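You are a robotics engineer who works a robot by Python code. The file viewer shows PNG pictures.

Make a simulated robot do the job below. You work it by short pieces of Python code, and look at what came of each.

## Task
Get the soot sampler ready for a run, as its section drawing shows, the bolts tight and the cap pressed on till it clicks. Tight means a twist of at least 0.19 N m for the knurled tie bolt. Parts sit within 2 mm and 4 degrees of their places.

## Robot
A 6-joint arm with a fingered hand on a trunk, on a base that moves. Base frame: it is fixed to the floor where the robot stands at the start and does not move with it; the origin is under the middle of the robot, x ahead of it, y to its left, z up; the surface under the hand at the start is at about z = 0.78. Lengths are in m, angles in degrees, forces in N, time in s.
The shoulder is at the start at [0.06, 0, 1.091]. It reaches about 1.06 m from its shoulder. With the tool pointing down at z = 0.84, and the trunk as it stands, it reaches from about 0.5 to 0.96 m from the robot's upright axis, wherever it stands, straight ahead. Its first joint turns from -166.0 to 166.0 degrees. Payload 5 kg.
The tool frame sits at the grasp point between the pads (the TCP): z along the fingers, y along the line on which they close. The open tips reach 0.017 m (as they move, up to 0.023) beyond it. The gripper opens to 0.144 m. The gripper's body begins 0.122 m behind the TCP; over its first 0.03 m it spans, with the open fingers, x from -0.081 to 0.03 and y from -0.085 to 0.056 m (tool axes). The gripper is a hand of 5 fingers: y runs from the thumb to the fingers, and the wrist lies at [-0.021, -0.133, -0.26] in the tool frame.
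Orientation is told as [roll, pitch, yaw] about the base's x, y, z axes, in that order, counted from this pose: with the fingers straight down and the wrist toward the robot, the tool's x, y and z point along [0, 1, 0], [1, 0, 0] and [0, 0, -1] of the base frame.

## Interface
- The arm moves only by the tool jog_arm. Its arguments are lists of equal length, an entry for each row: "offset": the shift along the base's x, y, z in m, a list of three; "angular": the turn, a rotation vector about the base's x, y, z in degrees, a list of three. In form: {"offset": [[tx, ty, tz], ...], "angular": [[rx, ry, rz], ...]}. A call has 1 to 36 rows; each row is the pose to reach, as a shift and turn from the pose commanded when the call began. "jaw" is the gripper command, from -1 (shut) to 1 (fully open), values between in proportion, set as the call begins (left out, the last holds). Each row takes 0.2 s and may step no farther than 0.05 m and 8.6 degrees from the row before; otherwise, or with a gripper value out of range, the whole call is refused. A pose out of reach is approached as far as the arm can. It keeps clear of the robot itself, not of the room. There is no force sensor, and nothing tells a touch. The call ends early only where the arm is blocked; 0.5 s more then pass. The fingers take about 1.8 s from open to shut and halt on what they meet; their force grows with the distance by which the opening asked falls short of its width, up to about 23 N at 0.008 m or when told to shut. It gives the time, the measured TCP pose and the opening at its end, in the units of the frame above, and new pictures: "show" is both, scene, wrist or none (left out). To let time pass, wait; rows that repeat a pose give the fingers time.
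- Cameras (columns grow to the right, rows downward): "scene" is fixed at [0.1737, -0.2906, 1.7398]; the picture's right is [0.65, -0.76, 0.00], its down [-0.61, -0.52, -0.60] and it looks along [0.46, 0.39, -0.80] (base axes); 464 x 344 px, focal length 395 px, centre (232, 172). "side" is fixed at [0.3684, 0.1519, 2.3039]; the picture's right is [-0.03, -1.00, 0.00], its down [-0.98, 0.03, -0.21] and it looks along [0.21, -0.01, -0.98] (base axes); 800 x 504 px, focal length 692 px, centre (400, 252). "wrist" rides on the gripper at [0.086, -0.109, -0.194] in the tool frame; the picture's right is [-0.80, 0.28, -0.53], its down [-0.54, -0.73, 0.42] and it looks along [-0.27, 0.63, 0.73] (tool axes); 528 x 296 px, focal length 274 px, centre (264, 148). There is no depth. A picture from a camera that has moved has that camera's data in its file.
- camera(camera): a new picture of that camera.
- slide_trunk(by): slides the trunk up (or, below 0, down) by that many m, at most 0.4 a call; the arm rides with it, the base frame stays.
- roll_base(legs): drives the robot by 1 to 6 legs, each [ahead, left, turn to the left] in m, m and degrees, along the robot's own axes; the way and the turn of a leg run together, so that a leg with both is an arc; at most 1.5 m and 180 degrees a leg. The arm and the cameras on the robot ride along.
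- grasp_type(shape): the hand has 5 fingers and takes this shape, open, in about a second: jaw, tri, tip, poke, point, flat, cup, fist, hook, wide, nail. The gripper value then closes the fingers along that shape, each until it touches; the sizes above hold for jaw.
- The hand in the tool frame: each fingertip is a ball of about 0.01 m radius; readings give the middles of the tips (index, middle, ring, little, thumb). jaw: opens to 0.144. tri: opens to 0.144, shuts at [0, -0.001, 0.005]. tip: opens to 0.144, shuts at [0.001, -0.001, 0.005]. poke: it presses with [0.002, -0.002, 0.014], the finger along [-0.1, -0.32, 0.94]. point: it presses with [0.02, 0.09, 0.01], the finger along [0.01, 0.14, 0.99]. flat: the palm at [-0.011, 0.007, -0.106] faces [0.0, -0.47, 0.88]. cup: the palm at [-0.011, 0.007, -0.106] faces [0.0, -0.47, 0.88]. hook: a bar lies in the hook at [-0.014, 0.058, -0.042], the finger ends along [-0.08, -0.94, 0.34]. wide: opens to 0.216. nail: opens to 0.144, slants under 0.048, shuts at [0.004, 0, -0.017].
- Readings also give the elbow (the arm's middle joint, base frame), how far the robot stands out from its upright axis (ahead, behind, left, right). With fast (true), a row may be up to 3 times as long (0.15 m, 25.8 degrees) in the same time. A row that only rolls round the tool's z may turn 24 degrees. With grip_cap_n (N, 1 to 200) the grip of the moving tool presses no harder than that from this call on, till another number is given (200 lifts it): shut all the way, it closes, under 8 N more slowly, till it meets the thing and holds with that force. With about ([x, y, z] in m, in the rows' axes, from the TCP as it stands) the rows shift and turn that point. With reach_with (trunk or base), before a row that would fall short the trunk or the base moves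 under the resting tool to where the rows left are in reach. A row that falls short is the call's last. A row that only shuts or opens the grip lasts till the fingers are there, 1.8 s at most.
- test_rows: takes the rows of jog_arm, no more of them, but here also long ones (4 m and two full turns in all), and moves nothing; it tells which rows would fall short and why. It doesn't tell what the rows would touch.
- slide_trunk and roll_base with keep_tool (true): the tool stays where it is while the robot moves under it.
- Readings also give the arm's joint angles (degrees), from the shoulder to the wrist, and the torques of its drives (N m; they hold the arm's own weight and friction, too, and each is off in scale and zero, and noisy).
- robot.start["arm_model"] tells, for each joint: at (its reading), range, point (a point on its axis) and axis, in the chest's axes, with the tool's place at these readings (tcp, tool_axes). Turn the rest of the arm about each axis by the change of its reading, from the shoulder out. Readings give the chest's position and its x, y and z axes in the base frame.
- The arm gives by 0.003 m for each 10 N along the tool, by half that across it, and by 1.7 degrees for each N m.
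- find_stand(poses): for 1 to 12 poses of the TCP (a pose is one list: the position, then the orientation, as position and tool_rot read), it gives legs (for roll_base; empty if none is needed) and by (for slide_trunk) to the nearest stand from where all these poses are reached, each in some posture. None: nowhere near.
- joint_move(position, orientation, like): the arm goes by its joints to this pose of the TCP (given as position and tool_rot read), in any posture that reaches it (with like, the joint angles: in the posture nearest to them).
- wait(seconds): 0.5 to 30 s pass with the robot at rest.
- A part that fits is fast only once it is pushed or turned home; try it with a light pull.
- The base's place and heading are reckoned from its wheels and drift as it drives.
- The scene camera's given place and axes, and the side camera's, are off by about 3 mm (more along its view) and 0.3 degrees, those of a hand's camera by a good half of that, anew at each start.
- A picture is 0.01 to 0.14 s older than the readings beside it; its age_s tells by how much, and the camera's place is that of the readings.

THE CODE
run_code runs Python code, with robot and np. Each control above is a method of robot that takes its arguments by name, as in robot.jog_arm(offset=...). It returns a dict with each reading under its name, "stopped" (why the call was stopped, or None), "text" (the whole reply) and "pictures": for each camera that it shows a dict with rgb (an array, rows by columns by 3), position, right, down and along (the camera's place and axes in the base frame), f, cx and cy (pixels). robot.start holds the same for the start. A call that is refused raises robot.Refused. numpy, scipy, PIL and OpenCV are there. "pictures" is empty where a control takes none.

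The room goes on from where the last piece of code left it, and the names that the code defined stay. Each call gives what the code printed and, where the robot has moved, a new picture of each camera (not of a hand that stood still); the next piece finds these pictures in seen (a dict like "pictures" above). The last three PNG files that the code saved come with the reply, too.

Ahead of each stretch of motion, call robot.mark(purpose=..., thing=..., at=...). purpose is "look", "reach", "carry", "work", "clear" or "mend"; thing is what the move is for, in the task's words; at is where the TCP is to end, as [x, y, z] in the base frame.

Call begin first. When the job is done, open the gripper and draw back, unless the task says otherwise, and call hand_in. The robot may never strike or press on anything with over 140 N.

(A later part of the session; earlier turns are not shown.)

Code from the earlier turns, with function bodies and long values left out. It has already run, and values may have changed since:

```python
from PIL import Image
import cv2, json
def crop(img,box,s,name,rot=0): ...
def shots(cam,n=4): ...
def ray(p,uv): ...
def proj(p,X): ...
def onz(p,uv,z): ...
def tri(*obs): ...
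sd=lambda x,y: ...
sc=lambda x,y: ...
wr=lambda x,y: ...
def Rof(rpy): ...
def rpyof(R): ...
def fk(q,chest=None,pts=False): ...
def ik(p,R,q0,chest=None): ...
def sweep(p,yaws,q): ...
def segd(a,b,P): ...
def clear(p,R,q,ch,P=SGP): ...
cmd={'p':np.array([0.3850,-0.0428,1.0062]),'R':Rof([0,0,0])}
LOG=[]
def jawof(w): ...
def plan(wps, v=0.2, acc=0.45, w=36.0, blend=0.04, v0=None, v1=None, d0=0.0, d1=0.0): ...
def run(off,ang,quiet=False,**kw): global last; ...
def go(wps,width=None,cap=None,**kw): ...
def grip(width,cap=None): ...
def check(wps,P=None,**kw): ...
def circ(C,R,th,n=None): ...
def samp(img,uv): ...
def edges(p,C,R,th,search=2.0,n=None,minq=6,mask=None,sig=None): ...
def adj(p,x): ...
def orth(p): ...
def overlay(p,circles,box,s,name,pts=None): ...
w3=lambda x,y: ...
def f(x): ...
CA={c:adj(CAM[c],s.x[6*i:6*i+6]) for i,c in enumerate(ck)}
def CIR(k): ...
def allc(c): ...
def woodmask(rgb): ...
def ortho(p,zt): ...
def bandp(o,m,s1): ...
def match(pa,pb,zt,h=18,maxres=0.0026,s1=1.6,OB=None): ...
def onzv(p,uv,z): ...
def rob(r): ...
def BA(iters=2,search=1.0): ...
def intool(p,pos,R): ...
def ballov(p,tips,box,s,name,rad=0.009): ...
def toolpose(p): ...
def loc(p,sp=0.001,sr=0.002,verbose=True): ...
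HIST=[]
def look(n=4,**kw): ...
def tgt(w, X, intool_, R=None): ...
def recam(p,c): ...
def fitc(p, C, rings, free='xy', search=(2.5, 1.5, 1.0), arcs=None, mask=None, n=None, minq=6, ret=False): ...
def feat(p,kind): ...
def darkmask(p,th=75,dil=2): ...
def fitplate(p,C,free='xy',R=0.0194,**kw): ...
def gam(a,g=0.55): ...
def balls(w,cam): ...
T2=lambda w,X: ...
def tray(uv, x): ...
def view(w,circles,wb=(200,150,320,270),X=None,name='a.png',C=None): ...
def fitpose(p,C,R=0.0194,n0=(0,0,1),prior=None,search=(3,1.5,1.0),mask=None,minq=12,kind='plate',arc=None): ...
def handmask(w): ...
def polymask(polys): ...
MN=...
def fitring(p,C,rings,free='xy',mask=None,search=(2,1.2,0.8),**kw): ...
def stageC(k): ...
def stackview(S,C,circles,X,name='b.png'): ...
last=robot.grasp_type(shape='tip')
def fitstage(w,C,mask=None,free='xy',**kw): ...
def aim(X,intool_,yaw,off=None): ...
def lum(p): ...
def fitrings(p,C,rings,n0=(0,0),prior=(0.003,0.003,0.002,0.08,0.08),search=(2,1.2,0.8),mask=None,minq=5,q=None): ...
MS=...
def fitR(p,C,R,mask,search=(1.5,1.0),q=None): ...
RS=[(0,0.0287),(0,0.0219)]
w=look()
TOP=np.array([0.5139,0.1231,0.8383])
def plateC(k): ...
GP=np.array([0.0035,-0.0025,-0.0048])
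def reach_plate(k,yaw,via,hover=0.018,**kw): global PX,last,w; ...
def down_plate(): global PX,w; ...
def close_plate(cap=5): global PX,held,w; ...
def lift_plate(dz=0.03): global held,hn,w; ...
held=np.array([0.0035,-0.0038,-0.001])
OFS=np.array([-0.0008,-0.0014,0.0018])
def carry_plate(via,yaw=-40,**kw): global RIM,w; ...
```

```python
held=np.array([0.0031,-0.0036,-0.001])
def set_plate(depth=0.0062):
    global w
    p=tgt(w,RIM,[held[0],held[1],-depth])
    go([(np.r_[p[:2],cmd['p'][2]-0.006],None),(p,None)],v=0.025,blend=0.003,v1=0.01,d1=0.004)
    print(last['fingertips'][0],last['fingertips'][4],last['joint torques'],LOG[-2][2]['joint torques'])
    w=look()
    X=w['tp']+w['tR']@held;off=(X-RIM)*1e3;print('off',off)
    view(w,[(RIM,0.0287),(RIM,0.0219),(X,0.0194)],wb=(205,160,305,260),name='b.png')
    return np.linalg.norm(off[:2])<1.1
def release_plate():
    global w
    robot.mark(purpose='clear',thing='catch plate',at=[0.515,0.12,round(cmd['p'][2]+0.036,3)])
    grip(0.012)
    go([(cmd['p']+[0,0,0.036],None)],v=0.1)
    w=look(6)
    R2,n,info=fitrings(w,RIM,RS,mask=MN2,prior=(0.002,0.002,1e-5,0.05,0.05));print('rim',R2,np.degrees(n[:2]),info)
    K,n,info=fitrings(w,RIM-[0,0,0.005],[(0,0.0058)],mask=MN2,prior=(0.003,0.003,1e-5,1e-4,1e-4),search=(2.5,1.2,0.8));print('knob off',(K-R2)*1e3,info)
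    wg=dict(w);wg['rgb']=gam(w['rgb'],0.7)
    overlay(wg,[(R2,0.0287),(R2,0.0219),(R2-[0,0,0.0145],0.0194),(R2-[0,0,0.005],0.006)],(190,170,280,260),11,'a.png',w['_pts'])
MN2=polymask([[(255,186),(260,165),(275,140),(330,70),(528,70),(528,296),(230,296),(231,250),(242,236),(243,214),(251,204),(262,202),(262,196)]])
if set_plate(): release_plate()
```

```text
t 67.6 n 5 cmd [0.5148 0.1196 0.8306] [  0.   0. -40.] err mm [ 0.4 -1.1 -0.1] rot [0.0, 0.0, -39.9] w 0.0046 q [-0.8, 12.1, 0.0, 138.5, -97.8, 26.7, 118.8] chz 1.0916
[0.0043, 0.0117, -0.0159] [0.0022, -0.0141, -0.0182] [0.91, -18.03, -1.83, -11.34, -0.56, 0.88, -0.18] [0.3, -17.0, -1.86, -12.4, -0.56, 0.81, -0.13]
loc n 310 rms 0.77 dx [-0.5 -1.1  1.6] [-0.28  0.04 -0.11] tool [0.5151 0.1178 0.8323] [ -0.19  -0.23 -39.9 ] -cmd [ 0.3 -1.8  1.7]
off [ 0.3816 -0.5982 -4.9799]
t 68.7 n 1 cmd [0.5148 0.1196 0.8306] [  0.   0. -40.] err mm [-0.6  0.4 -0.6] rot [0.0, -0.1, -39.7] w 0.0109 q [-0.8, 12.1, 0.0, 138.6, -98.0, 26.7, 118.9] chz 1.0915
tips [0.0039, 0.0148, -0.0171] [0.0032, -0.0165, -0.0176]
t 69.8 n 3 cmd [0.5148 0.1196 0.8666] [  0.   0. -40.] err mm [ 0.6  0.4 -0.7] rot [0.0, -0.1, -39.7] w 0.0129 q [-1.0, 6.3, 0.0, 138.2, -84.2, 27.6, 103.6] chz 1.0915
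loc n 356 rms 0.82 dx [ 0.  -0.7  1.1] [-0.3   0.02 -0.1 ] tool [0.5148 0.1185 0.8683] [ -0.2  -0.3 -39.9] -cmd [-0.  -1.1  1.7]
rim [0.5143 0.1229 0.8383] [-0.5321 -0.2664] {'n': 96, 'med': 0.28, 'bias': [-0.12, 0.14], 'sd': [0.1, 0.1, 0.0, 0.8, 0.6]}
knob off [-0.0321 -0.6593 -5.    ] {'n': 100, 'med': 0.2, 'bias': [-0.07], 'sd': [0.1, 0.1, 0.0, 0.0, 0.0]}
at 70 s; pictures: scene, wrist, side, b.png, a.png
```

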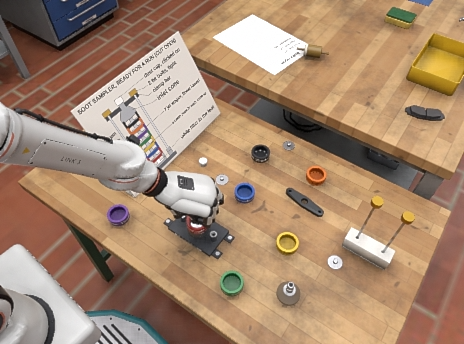

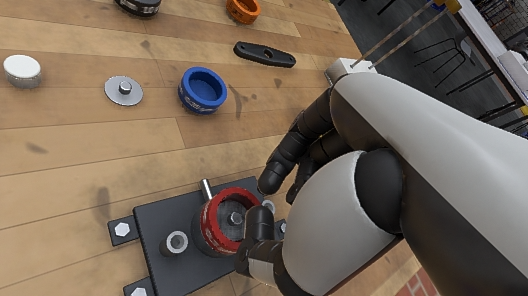

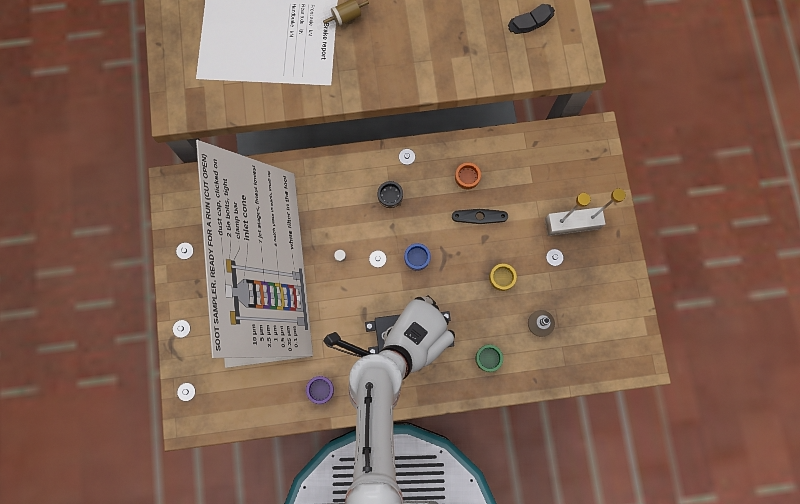

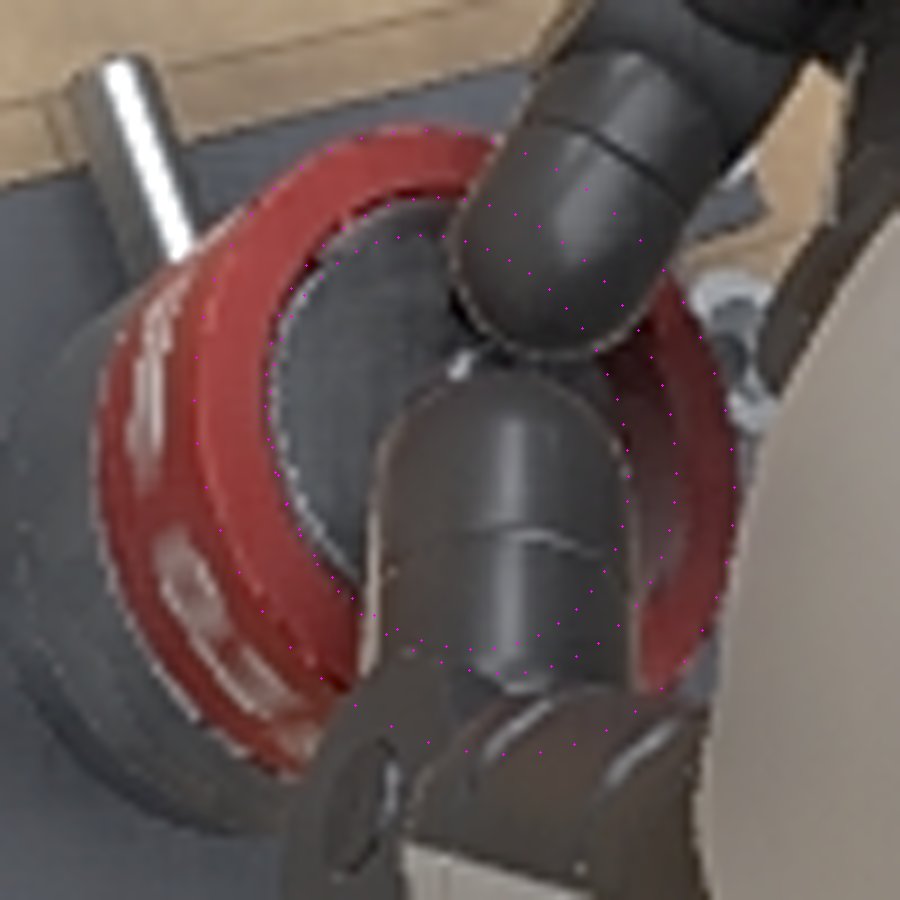

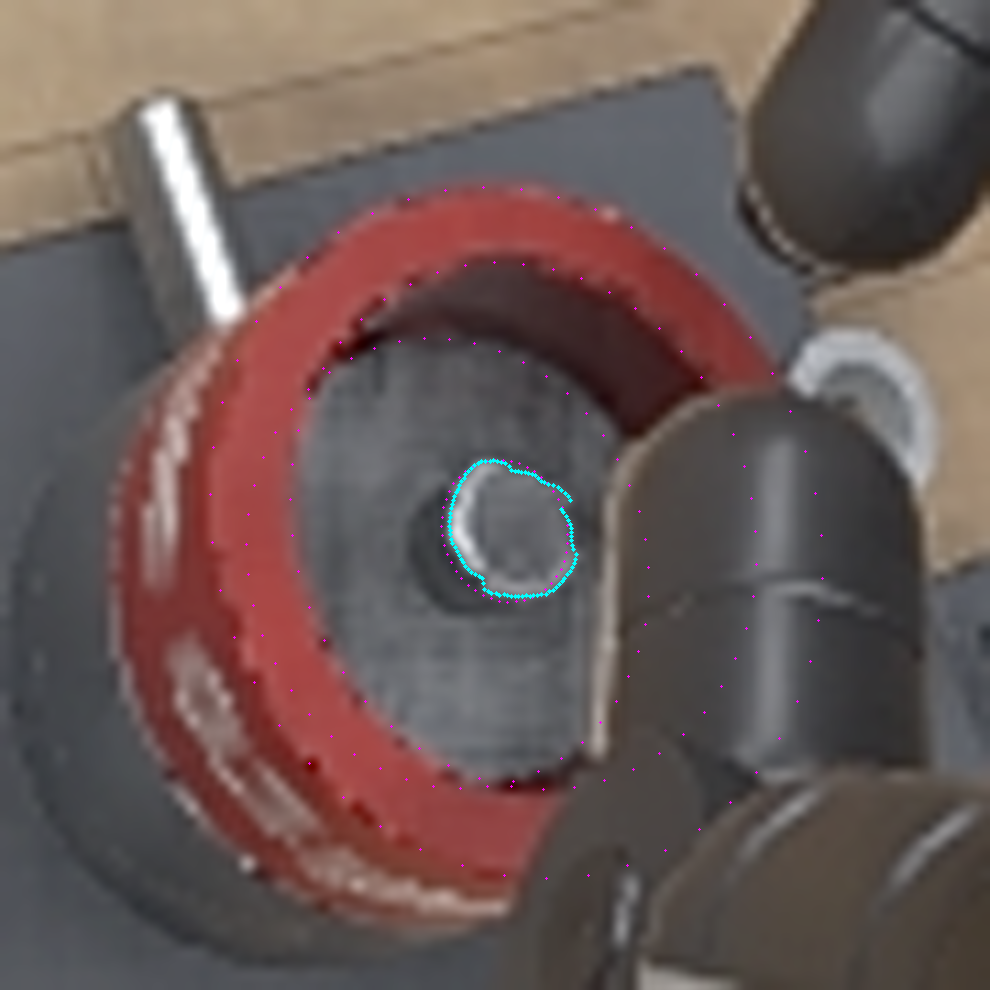

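```python
GS=np.array([0.0007,-0.0028,-0.003])
MT_=polymask([[(257,180),(262,163),(275,140),(330,70),(528,70),(528,296),(216,296),(216,254),(224,244),(240,242),(252,250),(272,245),(276,222),(284,200),(286,183)]])
def stack_check(name='c.png'):
    S=recam(shots('side',4),'S');C=recam(shots('scene',4),'C')
    stackview(S,C,[(TOP,0.0287),(TOP,0.0219),(TOP-[0,0,0.005],0.006)],TOP,name)
def reach_stage(k,yaw,via,**kw):
    global last,w,SX
    X=stageC(k);robot.mark(purpose='reach',thing=k+' jet stage',at=[round(X[0],3),round(X[1],3),0.804])
    last=robot.grasp_type(shape='tip')
    p=aim(X,[GS[0],GS[1],0.030],yaw)
    wp=via+[(p+[0,0,0.03],yaw),(p,yaw)]
    check(wp,**kw);go(wp,width=0.072,cap=12,**kw)
    w=look()
    SX,n,info=fitrings(w,X,RS,mask=MT_,prior=(0.003,0.003,1e-5,1e-4,1e-4),search=(3,1.5,0.8));print(SX,info,T2(w,SX),w['tips'])
    wg=dict(w);wg['rgb']=gam(w['rgb'],0.7)
    overlay(wg,[(SX,0.0287),(SX,0.0219)],(185,160,305,280),8,'a.png',w['_pts'])
    stack_check()
def grab_stage():
    global w,SX,held
    p=tgt(w,SX,GS)
    go([(np.r_[p[:2],cmd['p'][2]-0.008],None),(p,None)],v=0.06,blend=0.004,v1=0.025,d1=0.004)
    grip(0,cap=10)
    w=look()
    SX,n,info=fitrings(w,SX,RS,mask=MS,prior=(0.003,0.003,1e-5,0.03,0.03),search=(3,1.5,0.8));held=T2(w,SX);print(SX,np.degrees(n[:2]),info,held)
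    wg=dict(w);wg['rgb']=gam(w['rgb'],0.7)
    overlay(wg,[(SX,0.0287,n),(SX,0.0219,n)],(195,155,305,265),8,'b.png',w['_pts'])
    return 0.050<last['grip_width']<0.057
def carry_stage(k,via,yaw=-40,**kw):
    global w,held,sn
    robot.mark(purpose='carry',thing=k+' jet stage',at=[0.516,0.121,round(TOP[2]+0.0165,3)])
    p=aim(TOP+[0,0,0.034],held,yaw,OFS)
    wp=via+[(p,yaw)]
    check(wp,**kw);go(wp,**kw)
    w=look()
    X,sn,info=fitrings(w,w['tp']+w['tR']@held,RS,mask=MS,prior=(0.003,0.003,1e-5,0.08,0.08));print('held',T2(w,X),'was',held,np.degrees(sn[:2]),info);held=T2(w,X)
    R2,n,info=fitrings(w,TOP,[(0,0.0287,85,40)],mask=MS,prior=(0.0005,0.0005,1e-5,1e-4,1e-4));print('rim',R2,info,'spigot off',(X-sn*0.026-TOP)*1e3)
    wg=dict(w);wg['rgb']=gam(w['rgb'],0.7)
    overlay(wg,[(X,0.0287,sn),(X,0.0219,sn),(TOP,0.0287)],(190,160,300,270),8,'a.png')
def set_stage(k):
    global w,TOP
    p=tgt(w,TOP+[0,0,0.0207]+np.r_[sn[:2]*0.024,0],held)
    go([(np.r_[p[:2],cmd['p'][2]-0.005],None),(p,None)],v=0.02,blend=0.002,v1=0.009,d1=0.006)
    print(last['fingertips'][0],last['fingertips'][4],last['joint torques'],LOG[-2][2]['joint torques'])
    w=look()
    X,n,info=fitrings(w,TOP+[0,0,0.021],RS,mask=MS,prior=(0.0005,0.0005,0.003,0.08,0.08));print('set',(X-TOP)*1e3,np.degrees(n[:2]),info,T2(w,X))
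    wg=dict(w);wg['rgb']=gam(w['rgb'],0.7)
    overlay(wg,[(X,0.0287,n),(X,0.0219,n),(TOP,0.0287)],(190,160,300,270),8,'b.png')
    return X[2]-TOP[2]<0.0228 and np.degrees(np.linalg.norm(n[:2]))<2.2
TOPS=[TOP.copy()]
def release_stage(k):
    global w,TOP
    robot.mark(purpose='clear',thing=k+' jet stage',at=[0.516,0.121,round(cmd['p'][2]+0.037,3)])
    grip(0.068)
    go([(cmd['p']+[0,0,0.037],None)],v=0.1)
    w=look()
    X,n,info=fitrings(w,TOP+[0,0,0.021],RS,mask=MT_,prior=(0.0004,0.0004,0.003,0.08,0.08));print('free z',(X-TOP)*1e3,np.degrees(n[:2]),info)
    X,n,info=fitrings(w,TOP+[0,0,0.021],RS,mask=MT_,prior=(0.003,0.003,1e-5,1e-4,1e-4));print('fixed z',X,info)
    wg=dict(w);wg['rgb']=gam(w['rgb'],0.7)
    overlay(wg,[(X,0.0287),(X,0.0219),(TOP,0.0287)],(180,165,290,275),8,'a.png')
    TOP=X;TOPS.append(X.copy())
reach_stage('blue',-42,[([0.56,0.115,0.872],-41)],v=0.15,blend=0.03)
```

```text
rows 9 qmin [ -1.   7.   0. 107. -83.  28.  83.] qmax [  1.  31.   0. 137. -67.  32. 102.] maxstep [0. 4. 0. 5. 3. 1. 4.] clear [0.248 0.186 0.163]
every row is in reach
fingertips at the last pose, as now bent (base frame): [[0.745, 0.045, 0.832], [0.672, 0.095, 0.903], [0.654, 0.081, 0.915], [0.642, 0.069, 0.924], [0.624, 0.155, 0.833]]
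t 73.1 n 9 cmd [0.6843 0.0999 0.8366] [  0.   0. -42.] err mm [ 1.  -1.  -1.2] rot [-0.3, 0.2, -42.0] w 0.0702 q [1.0, 30.9, 0.0, 106.6, -70.5, 30.7, 86.8] chz 1.0919
loc n 246 rms 0.74 dx [-1.7  1.3 -0.3] [-0.18  0.1  -0.01] tool [0.6841 0.0983 0.8383] [ -0.54  -0.07 -42.02] -cmd [-0.2 -1.6  1.6]
[0.6823 0.1013 0.8084] {'n': 173, 'med': 0.2, 'bias': [-0.19, 0.03], 'sd': [0.1, 0.1, 0.0, 0.0, 0.0]} [ 0.0013 -0.0034  0.0298] [[ 0.      0.0453  0.0054]
 [ 0.0001 -0.0472  0.0036]]
at 73 s; pictures: scene, wrist, side, a.png, c.png
```

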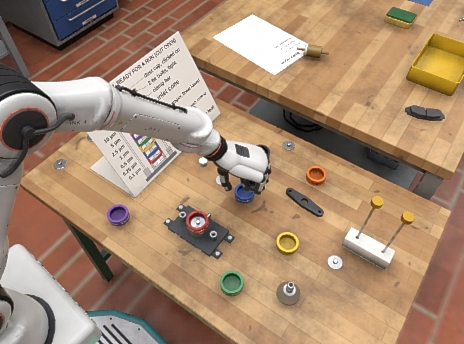

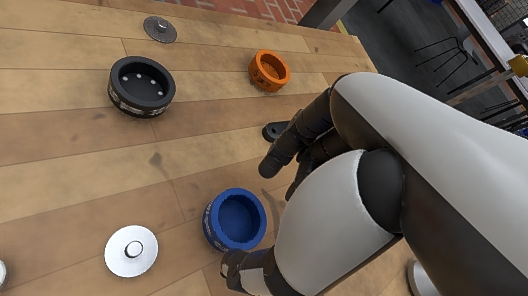

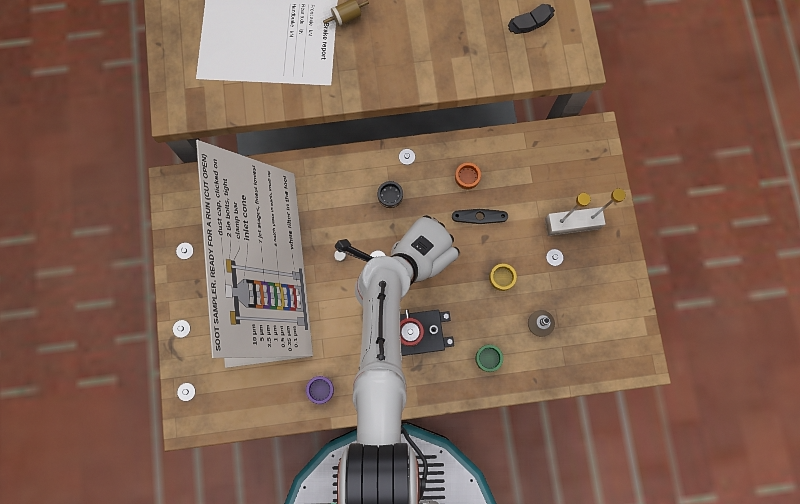

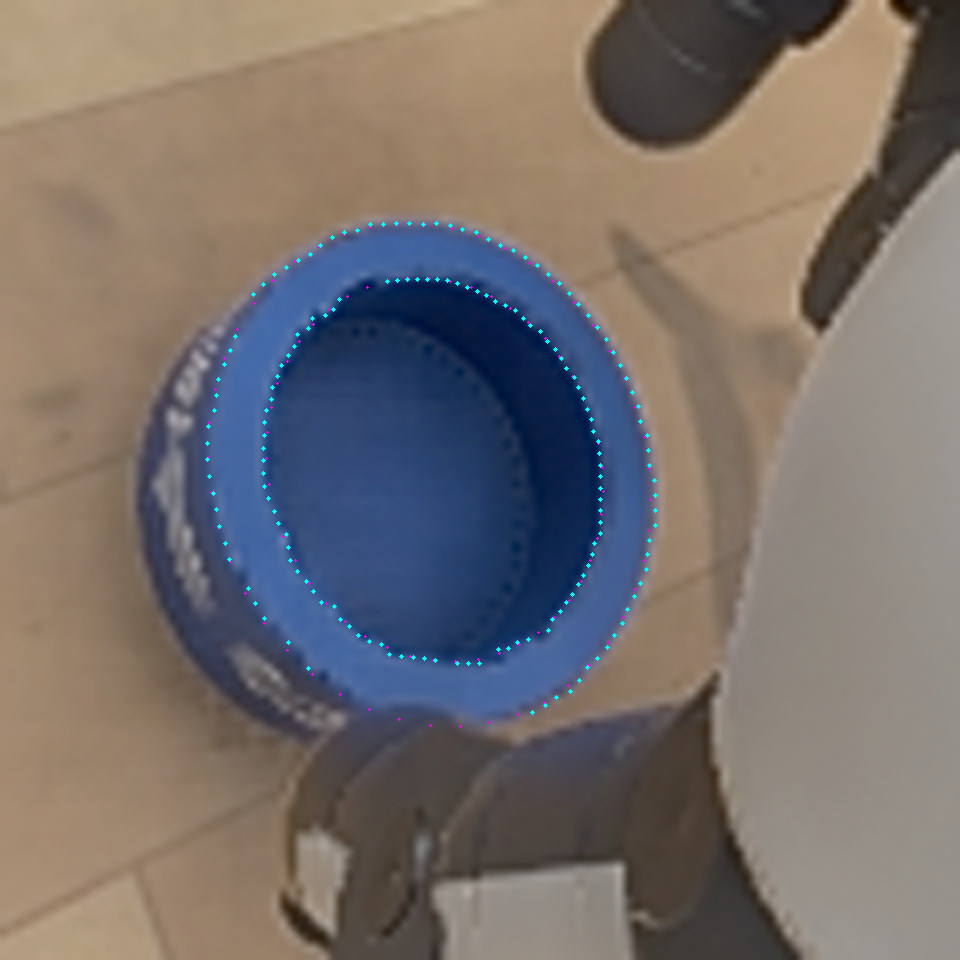

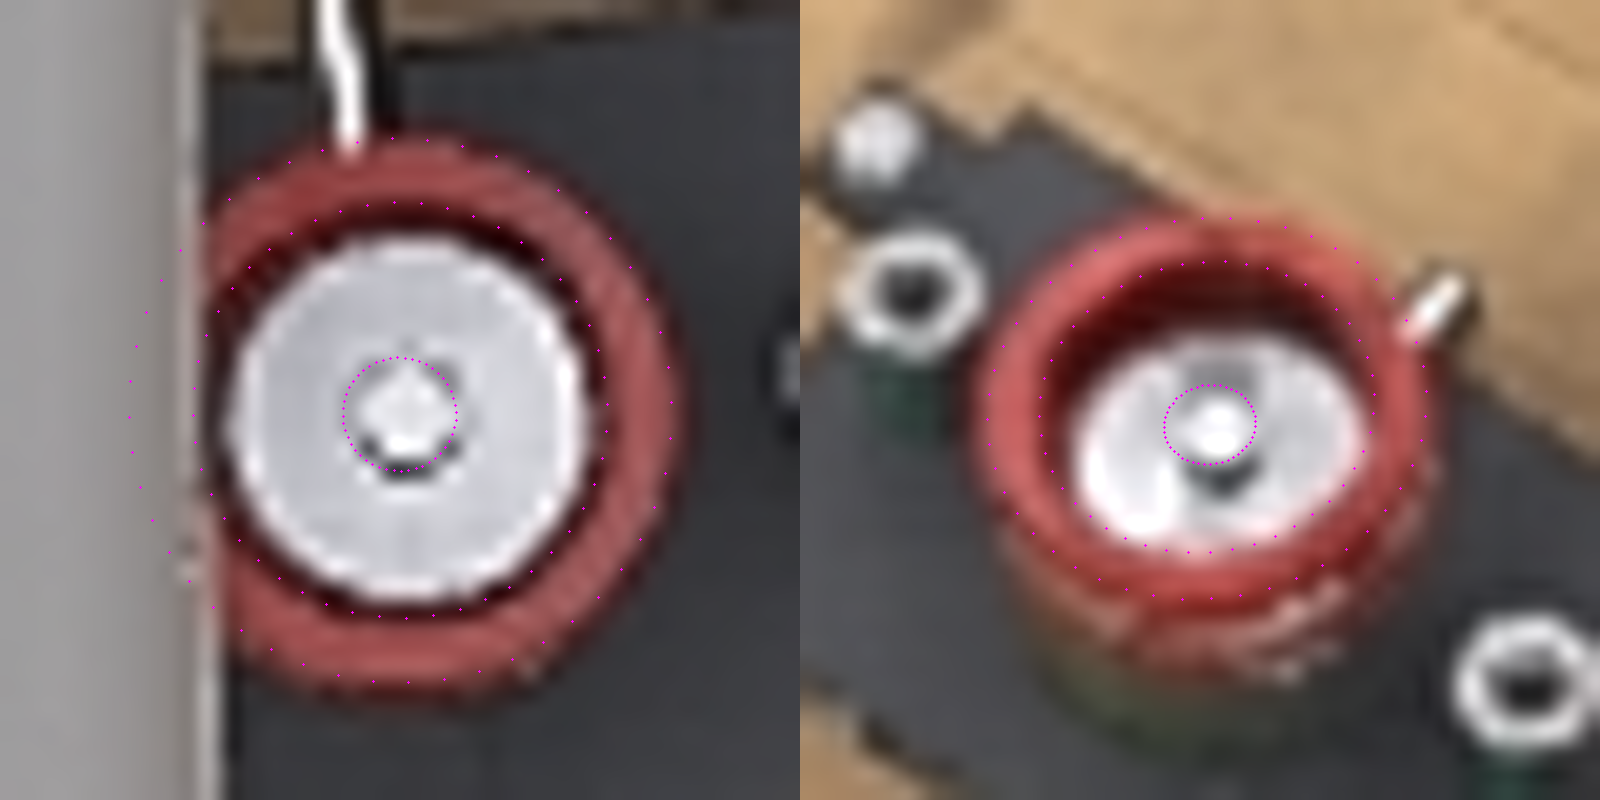

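```python
if grab_stage():
    carry_stage('blue',[(cmd['p']+[-0.01,0,0.075],-41),([0.54,0.119,0.884],-40)],v=0.17,acc=0.35,blend=0.04)
```

```text
t 74.1 n 4 cmd [0.6841 0.1004 0.8038] [  0.   0. -42.] err mm [-0.1  0.3 -0.2] rot [-0.3, 0.1, -42.0] w 0.0705 q [1.0, 34.6, 0.0, 106.6, -77.0, 29.1, 95.0] chz 1.0919
t 75.8 n 1 cmd [0.6841 0.1004 0.8038] [  0.   0. -42.] err mm [-0.3  0.2 -0. ] rot [-0.3, 0.1, -42.0] w 0.0531 q [0.9, 34.5, 0.0, 106.7, -77.1, 29.1, 95.2] chz 1.0919
tips [0.0009, 0.0359, 0.0047] [0.0004, -0.0366, 0.004]
loc n 241 rms 0.74 dx [-1.9  0.6  0.3] [-0.23 -0.   -0.01] tool [0.6835 0.0987 0.8056] [ -0.49  -0.21 -42.05] -cmd [-0.6 -1.8  1.8]
[0.6824 0.1015 0.8084] [-0.2811  0.0336] {'n': 150, 'med': 0.17, 'bias': [-0.04, 0.05], 'sd': [0.1, 0.1, 0.0, 0.4, 0.2]} [ 0.0013 -0.0027 -0.0028]
rows 10 qmin [ -1.   6.   0. 107. -84.  28.  83.] qmax [  1.  34.   0. 138. -67.  31. 103.] maxstep [1. 5. 0. 6. 5. 1. 6.] clear [0.241 0.183 0.161]
every row is in reach
fingertips at the last pose, as now bent (base frame): [[0.544, 0.099, 0.862], [0.505, 0.116, 0.943], [0.487, 0.101, 0.954], [0.477, 0.089, 0.962], [0.488, 0.146, 0.863]]
t 78.3 n 10 cmd [0.5159 0.1218 0.8677] [  0.   0. -40.] err mm [-0.6  0.  -0.6] rot [0.0, 0.2, -40.2] w 0.0524 q [-1.4, 6.3, 0.0, 137.7, -82.2, 28.2, 101.8] chz 1.0905
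loc n 373 rms 0.81 dx [-0.1 -0.  -0.2] [-0.35 -0.01 -0.09] tool [0.5161 0.1204 0.8703] [ -0.32  -0.09 -40.27] -cmd [ 0.3 -1.4  2.6]
held [ 0.0014 -0.0027 -0.0028] was [ 0.0013 -0.0027 -0.0028] [-0.4945 -0.4251] {'n': 153, 'med': 0.19, 'bias': [-0.02, 0.05], 'sd': [0.1, 0.1, 0.0, 0.4, 0.2]}
rim [0.5131 0.1228 0.8383] {'n': 15, 'med': 0.18, 'bias': [0.05], 'sd': [0.3, 0.1, 0.0, 0.0, 0.0]} spigot off [1.2734 0.3273 8.7676]
at 78 s; pictures: scene, wrist, side, b.png, a.png
```

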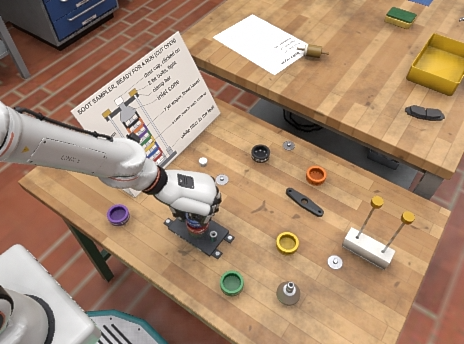

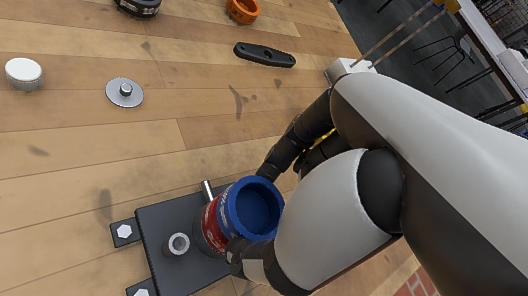

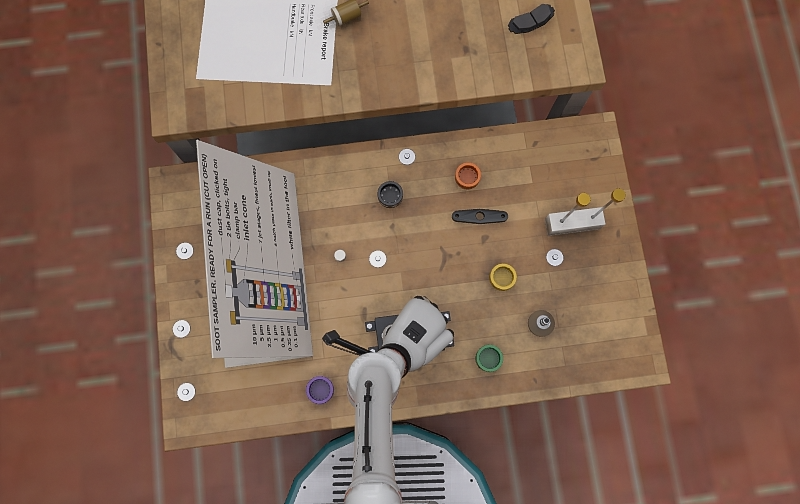

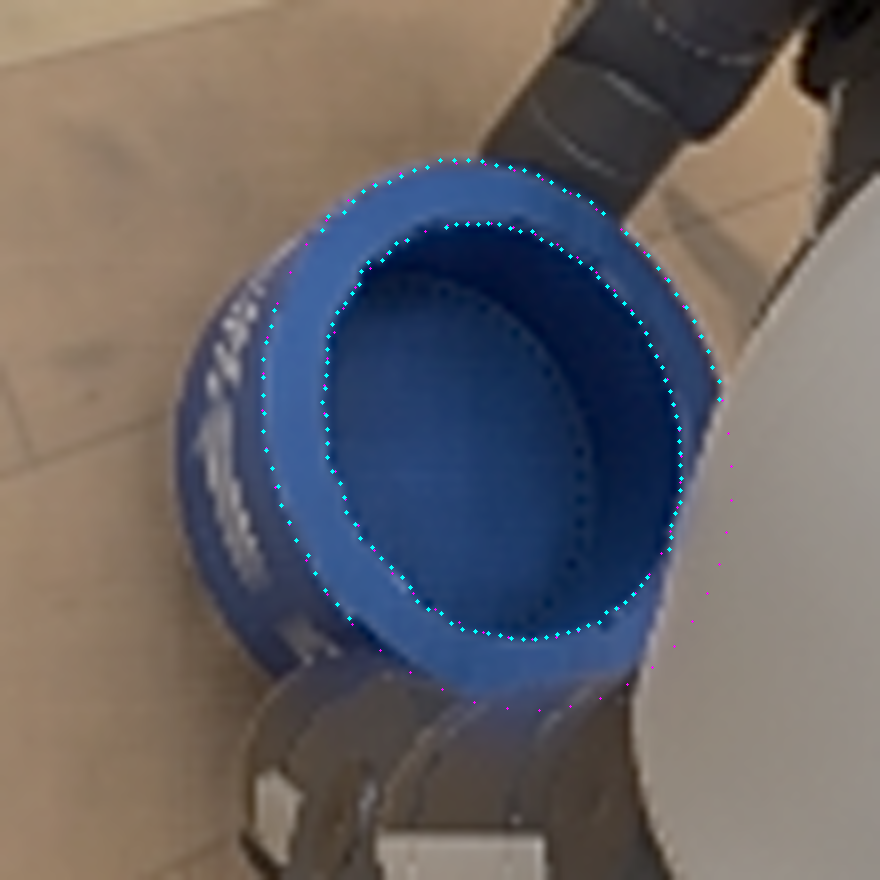

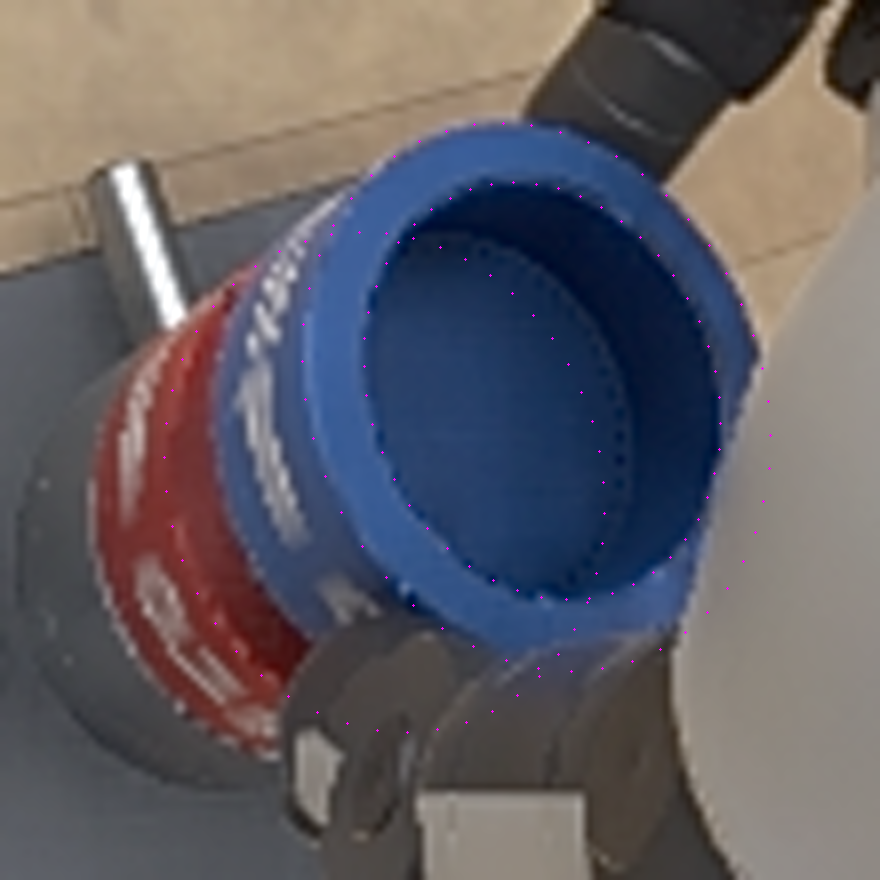

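```python
if set_stage('blue'): release_stage('blue')
```

```text
t 79.7 n 6 cmd [0.5146 0.1215 0.8536] [  0.   0. -40.] err mm [0.9 0.1 1.6] rot [0.0, 0.2, -40.2] w 0.0527 q [-1.3, 8.1, 0.0, 138.1, -86.8, 27.7, 107.0] chz 1.0906
[0.0008, 0.0366, 0.0054] [0.0011, -0.038, 0.0032] [1.5, -14.43, -1.82, -10.6, -0.53, 0.55, -0.22] [0.23, -17.89, -1.92, -13.84, -0.79, 0.44, -0.12]
loc n 353 rms 0.79 dx [-0.4  0.   0.7] [-0.14  0.12 -0.08] tool [0.515  0.1202 0.8581] [ -0.31  -0.07 -40.28] -cmd [ 0.3 -1.2  4.5]
set [-0.0342  0.2141 23.1989] [ 0.3757 -0.0996] {'n': 147, 'med': 0.25, 'bias': [-0.07, -0.04], 'sd': [0.1, 0.3, 0.5, 0.4, 0.3]} [ 0.0016 -0.0028 -0.0034]
at 80 s; pictures: scene, wrist, side, b.png
```

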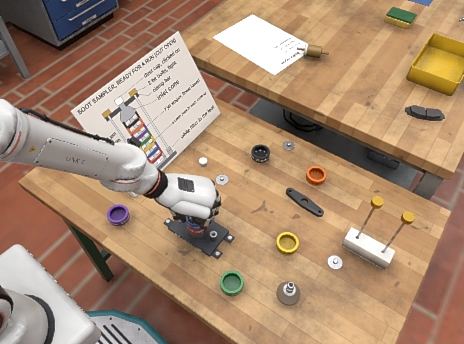

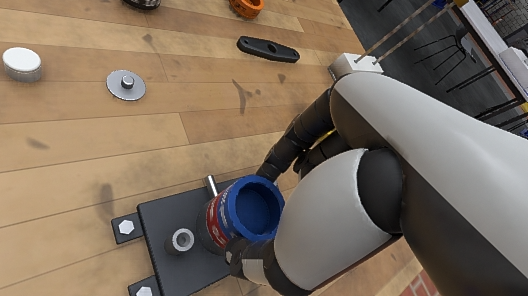

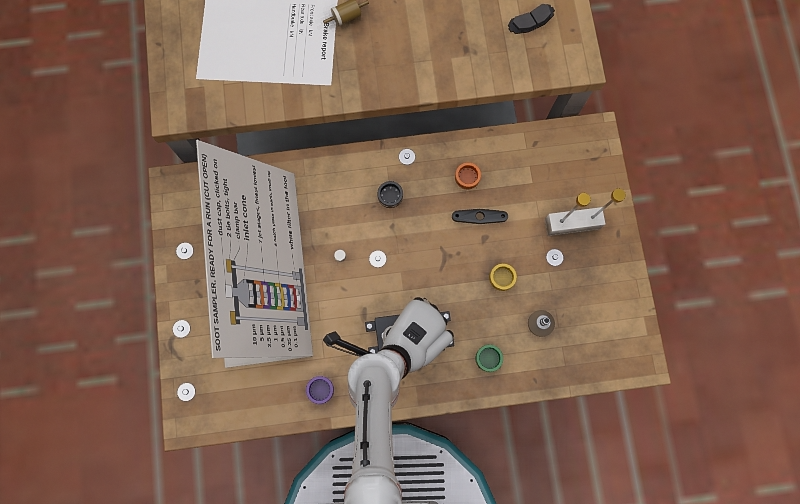

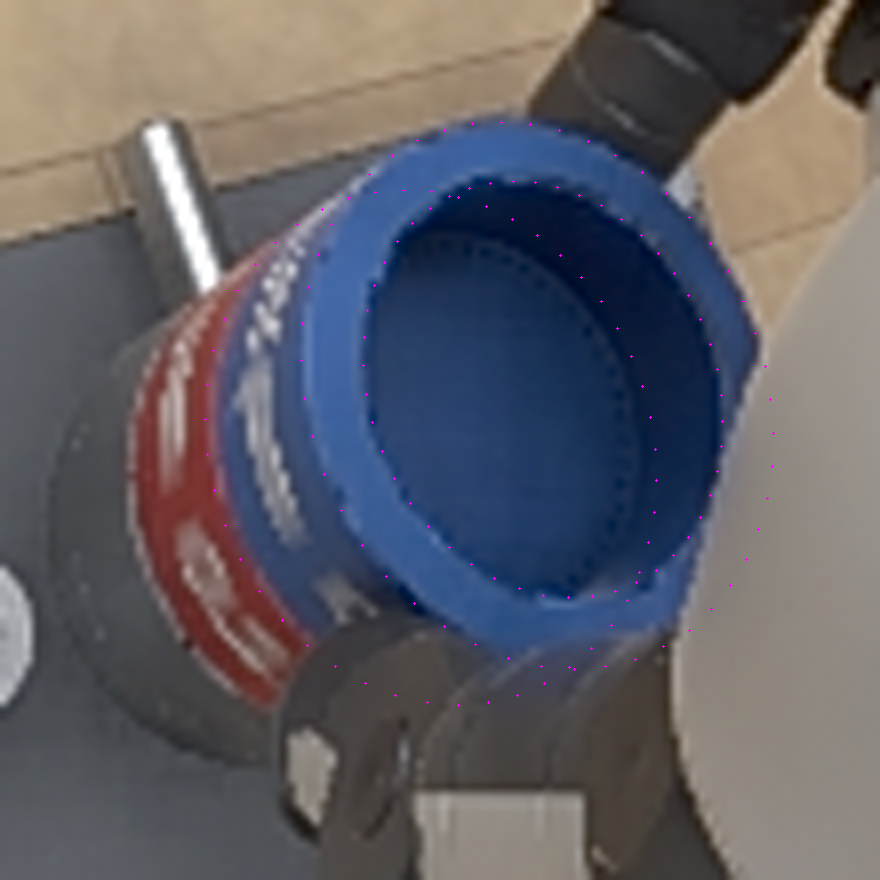

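```python
hs=[h for h in HIST if abs(h['tp'][1]-0.263)<0.003 and abs(h['tp'][0]-0.506)<0.003];print([h['tp'] for h in hs])
SGn=[tri(*o)[0] for o in [[(CA['S'],(312,356)),(CA['C'],(135,197))],[(CA['S'],(294,173)),(CA['C'],(220.5,113.5))],[(CA['S'],(196.5,140)),(CA['C'],(178.5,31))],[(CA['S'],(212,357.5)),(CA['C'],(70.5,111.3))]]]
SGn=np.array(SGn);print(SGn)
e1=(SGn[1]-SGn[0]+SGn[2]-SGn[3]);e1[2]=0;e1/=np.linalg.norm(e1);e2=(SGn[3]-SGn[0]+SGn[2]-SGn[1]);e2-=e1*(e1@e2);e2/=np.linalg.norm(e2)
def rect(p,u0,u1,v0,v1,s):
    U,V=np.meshgrid(np.arange(u0,u1,s),np.arange(v1,v0,-s));X=SGn[0]+U[...,None]*e1+V[...,None]*e2
    uv=(proj(p,X)-0.5).astype(np.float32);return cv2.remap(p['rgb'],uv[...,0],uv[...,1],cv2.INTER_CUBIC)
Image.fromarray(np.hstack([rect(hs[-1],0.06,0.22,0,0.16,0.0002),rect(hs[0],0.06,0.22,0,0.16,0.0002)])).save('a.png')
Image.fromarray(np.hstack([rect(CA['C'],0.05,0.23,0,0.28,0.00025),rect(CA['S'],0.05,0.23,0,0.28,0.00025)])).save('b.png')
```

```text
[array([0.5061, 0.2638, 0.8021]), array([0.5066, 0.2625, 0.7797]), array([0.5067, 0.2623, 0.7803]), array([0.5063, 0.2627, 0.8102])]
[[0.4715 0.3363 0.7876]
 [0.8894 0.3781 0.7849]
 [0.8727 0.5263 1.0467]
 [0.4562 0.4852 1.0449]]
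at 80 s; pictures: a.png, b.png
```

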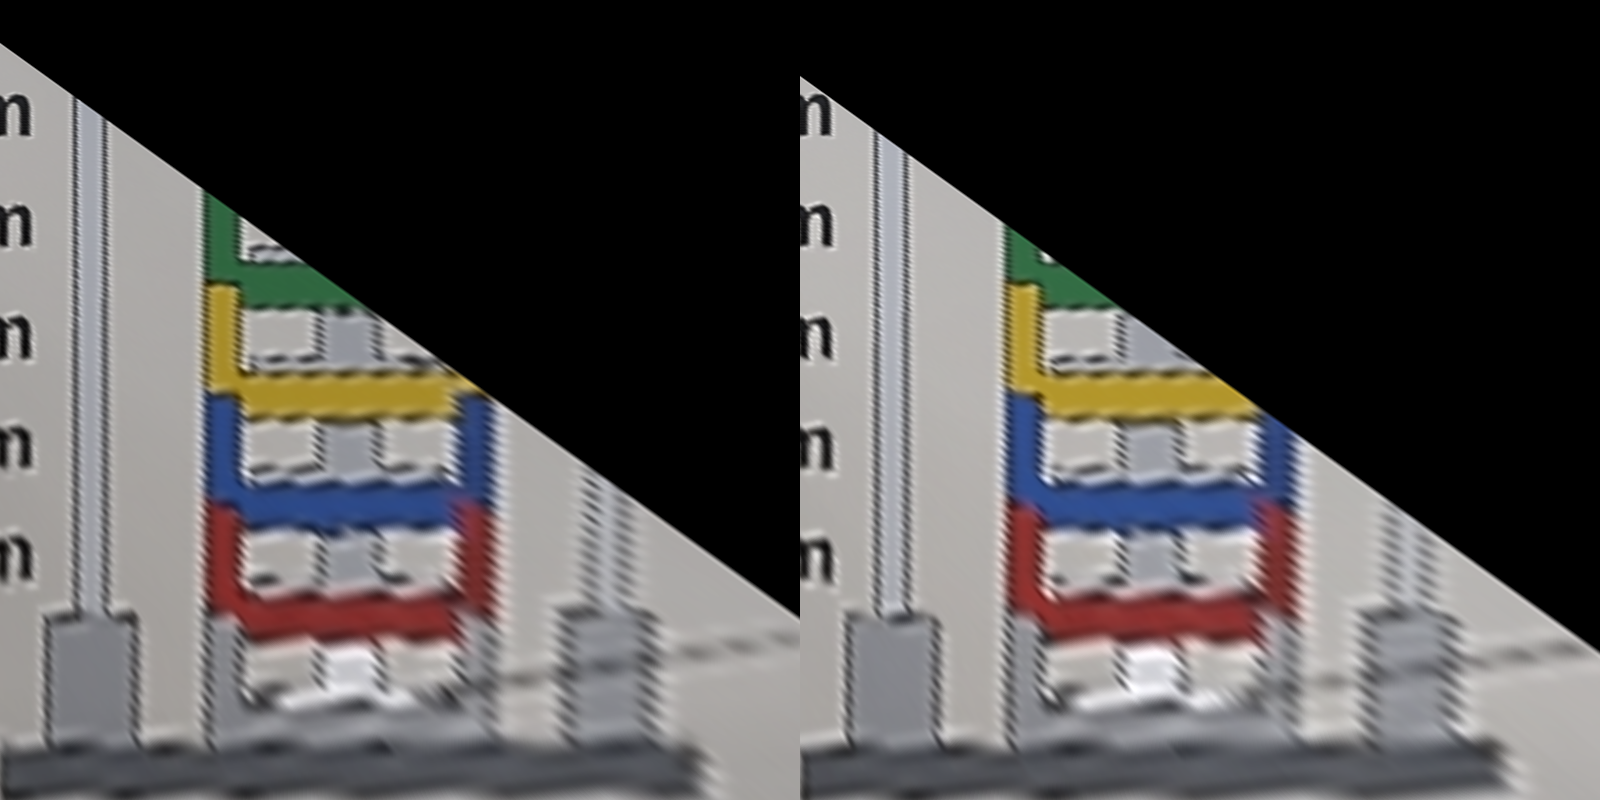

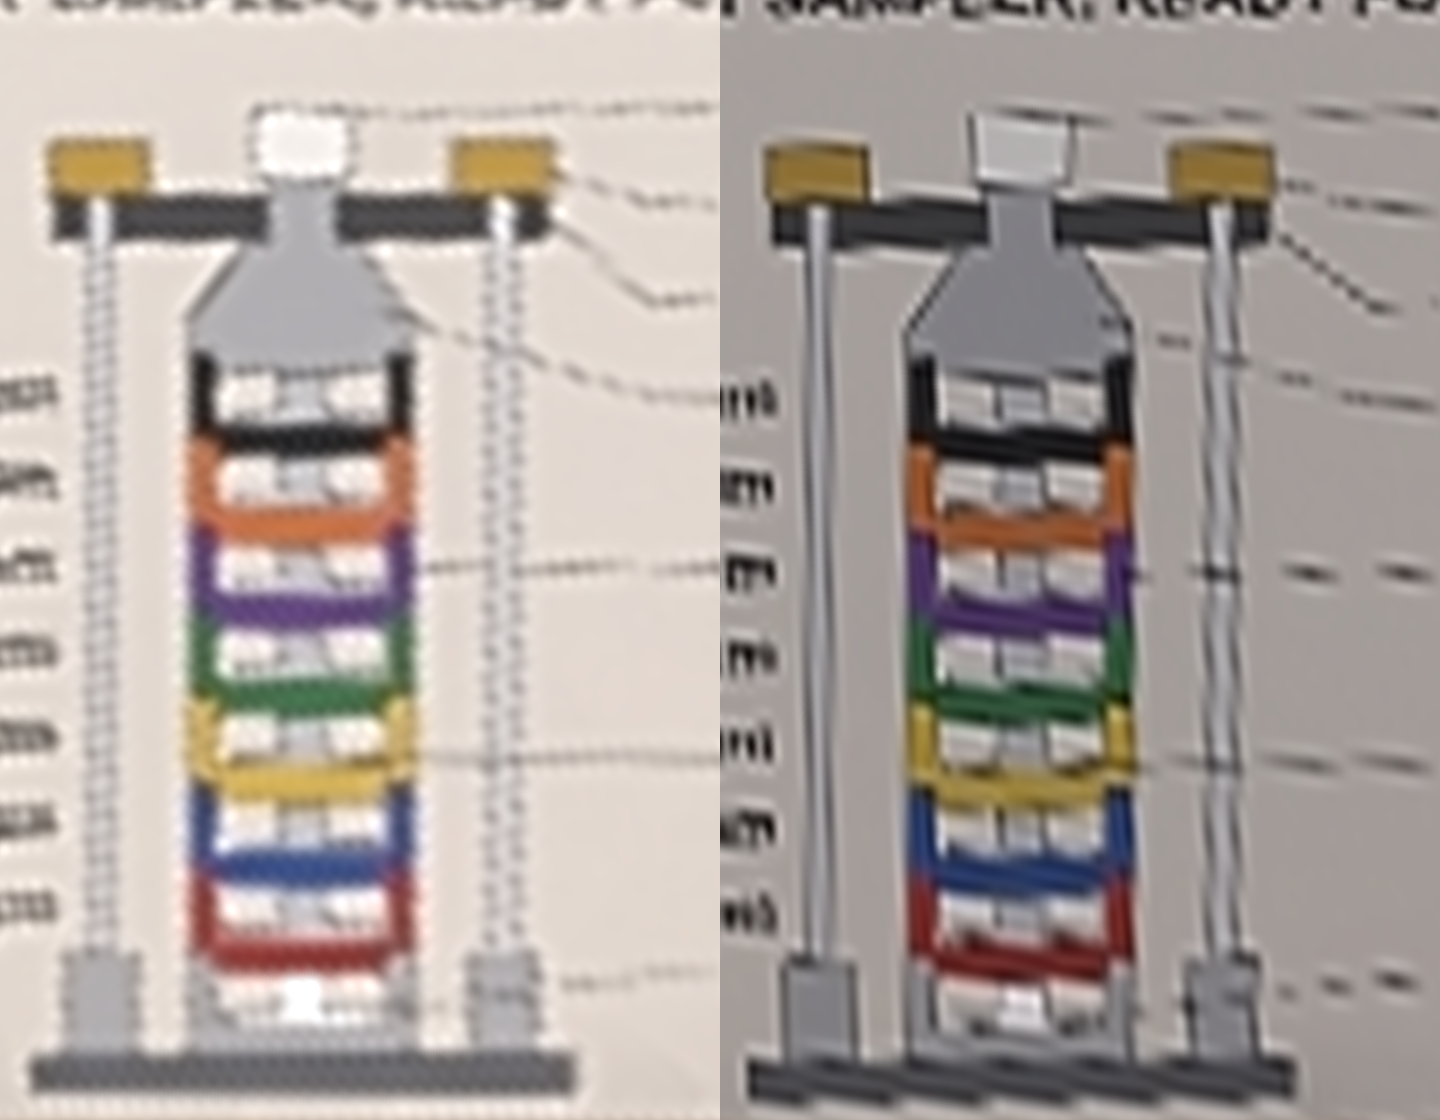

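```python
PITCH=0.022
def release_stage(k):
    global w,TOP
    robot.mark(purpose='clear',thing=k+' jet stage',at=[0.516,0.121,round(cmd['p'][2]+0.038,3)])
    grip(0.068)
    go([(cmd['p']+[0,0,0.038],None)],v=0.1)
    w=look()
    X,n,info=fitrings(w,TOP+[0,0,PITCH],RS,mask=MT_,prior=(0.0004,0.0004,0.003,0.08,0.08));print('free z',(X-TOP)*1e3,np.degrees(n[:2]),info)
    X,n,info=fitrings(w,TOP+[0,0,PITCH],RS,mask=MT_,prior=(0.003,0.003,1e-5,1e-4,1e-4));print('fixed z',X,info)
    wg=dict(w);wg['rgb']=gam(w['rgb'],0.7)
    overlay(wg,[(X,0.0287),(X,0.0219),(TOP,0.0287)],(180,165,290,275),8,'a.png')
    TOP=X;TOPS.append((X.copy(),w))
TOP=np.array([0.5136,0.1233,0.8393])
release_stage('blue')
```

```text
t 81.2 n 1 cmd [0.5146 0.1215 0.8536] [  0.   0. -40.] err mm [-0.4  0.4 -0.6] rot [0.0, 0.3, -40.2] w 0.067 q [-1.3, 8.4, 0.0, 138.1, -87.3, 27.6, 107.6] chz 1.0905
tips [-0.0003, 0.0431, 0.0045] [-0.0007, -0.0457, 0.004]
t 82.4 n 3 cmd [0.5146 0.1215 0.8916] [  0.   0. -40.] err mm [ 0.1 -0.4  0.5] rot [0.0, 0.2, -40.2] w 0.067 q [-1.3, 2.7, 0.0, 137.4, -74.6, 29.7, 92.6] chz 1.0904
loc n 382 rms 0.81 dx [-1.3 -0.7  0.4] [-0.24 -0.07 -0.09] tool [0.5144 0.12   0.8936] [ -0.31  -0.03 -40.29] -cmd [-0.2 -1.5  2. ]
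free z [-0.0614 -0.2497 21.704 ] [-0.622   0.3637] {'n': 158, 'med': 0.27, 'bias': [0.16, -0.01], 'sd': [0.1, 0.3, 0.5, 0.5, 0.4]}
fixed z [0.5136 0.1232 0.8613] {'n': 157, 'med': 0.26, 'bias': [0.04, -0.01], 'sd': [0.1, 0.1, 0.0, 0.0, 0.0]}
at 82 s; pictures: scene, wrist, side, a.png
```

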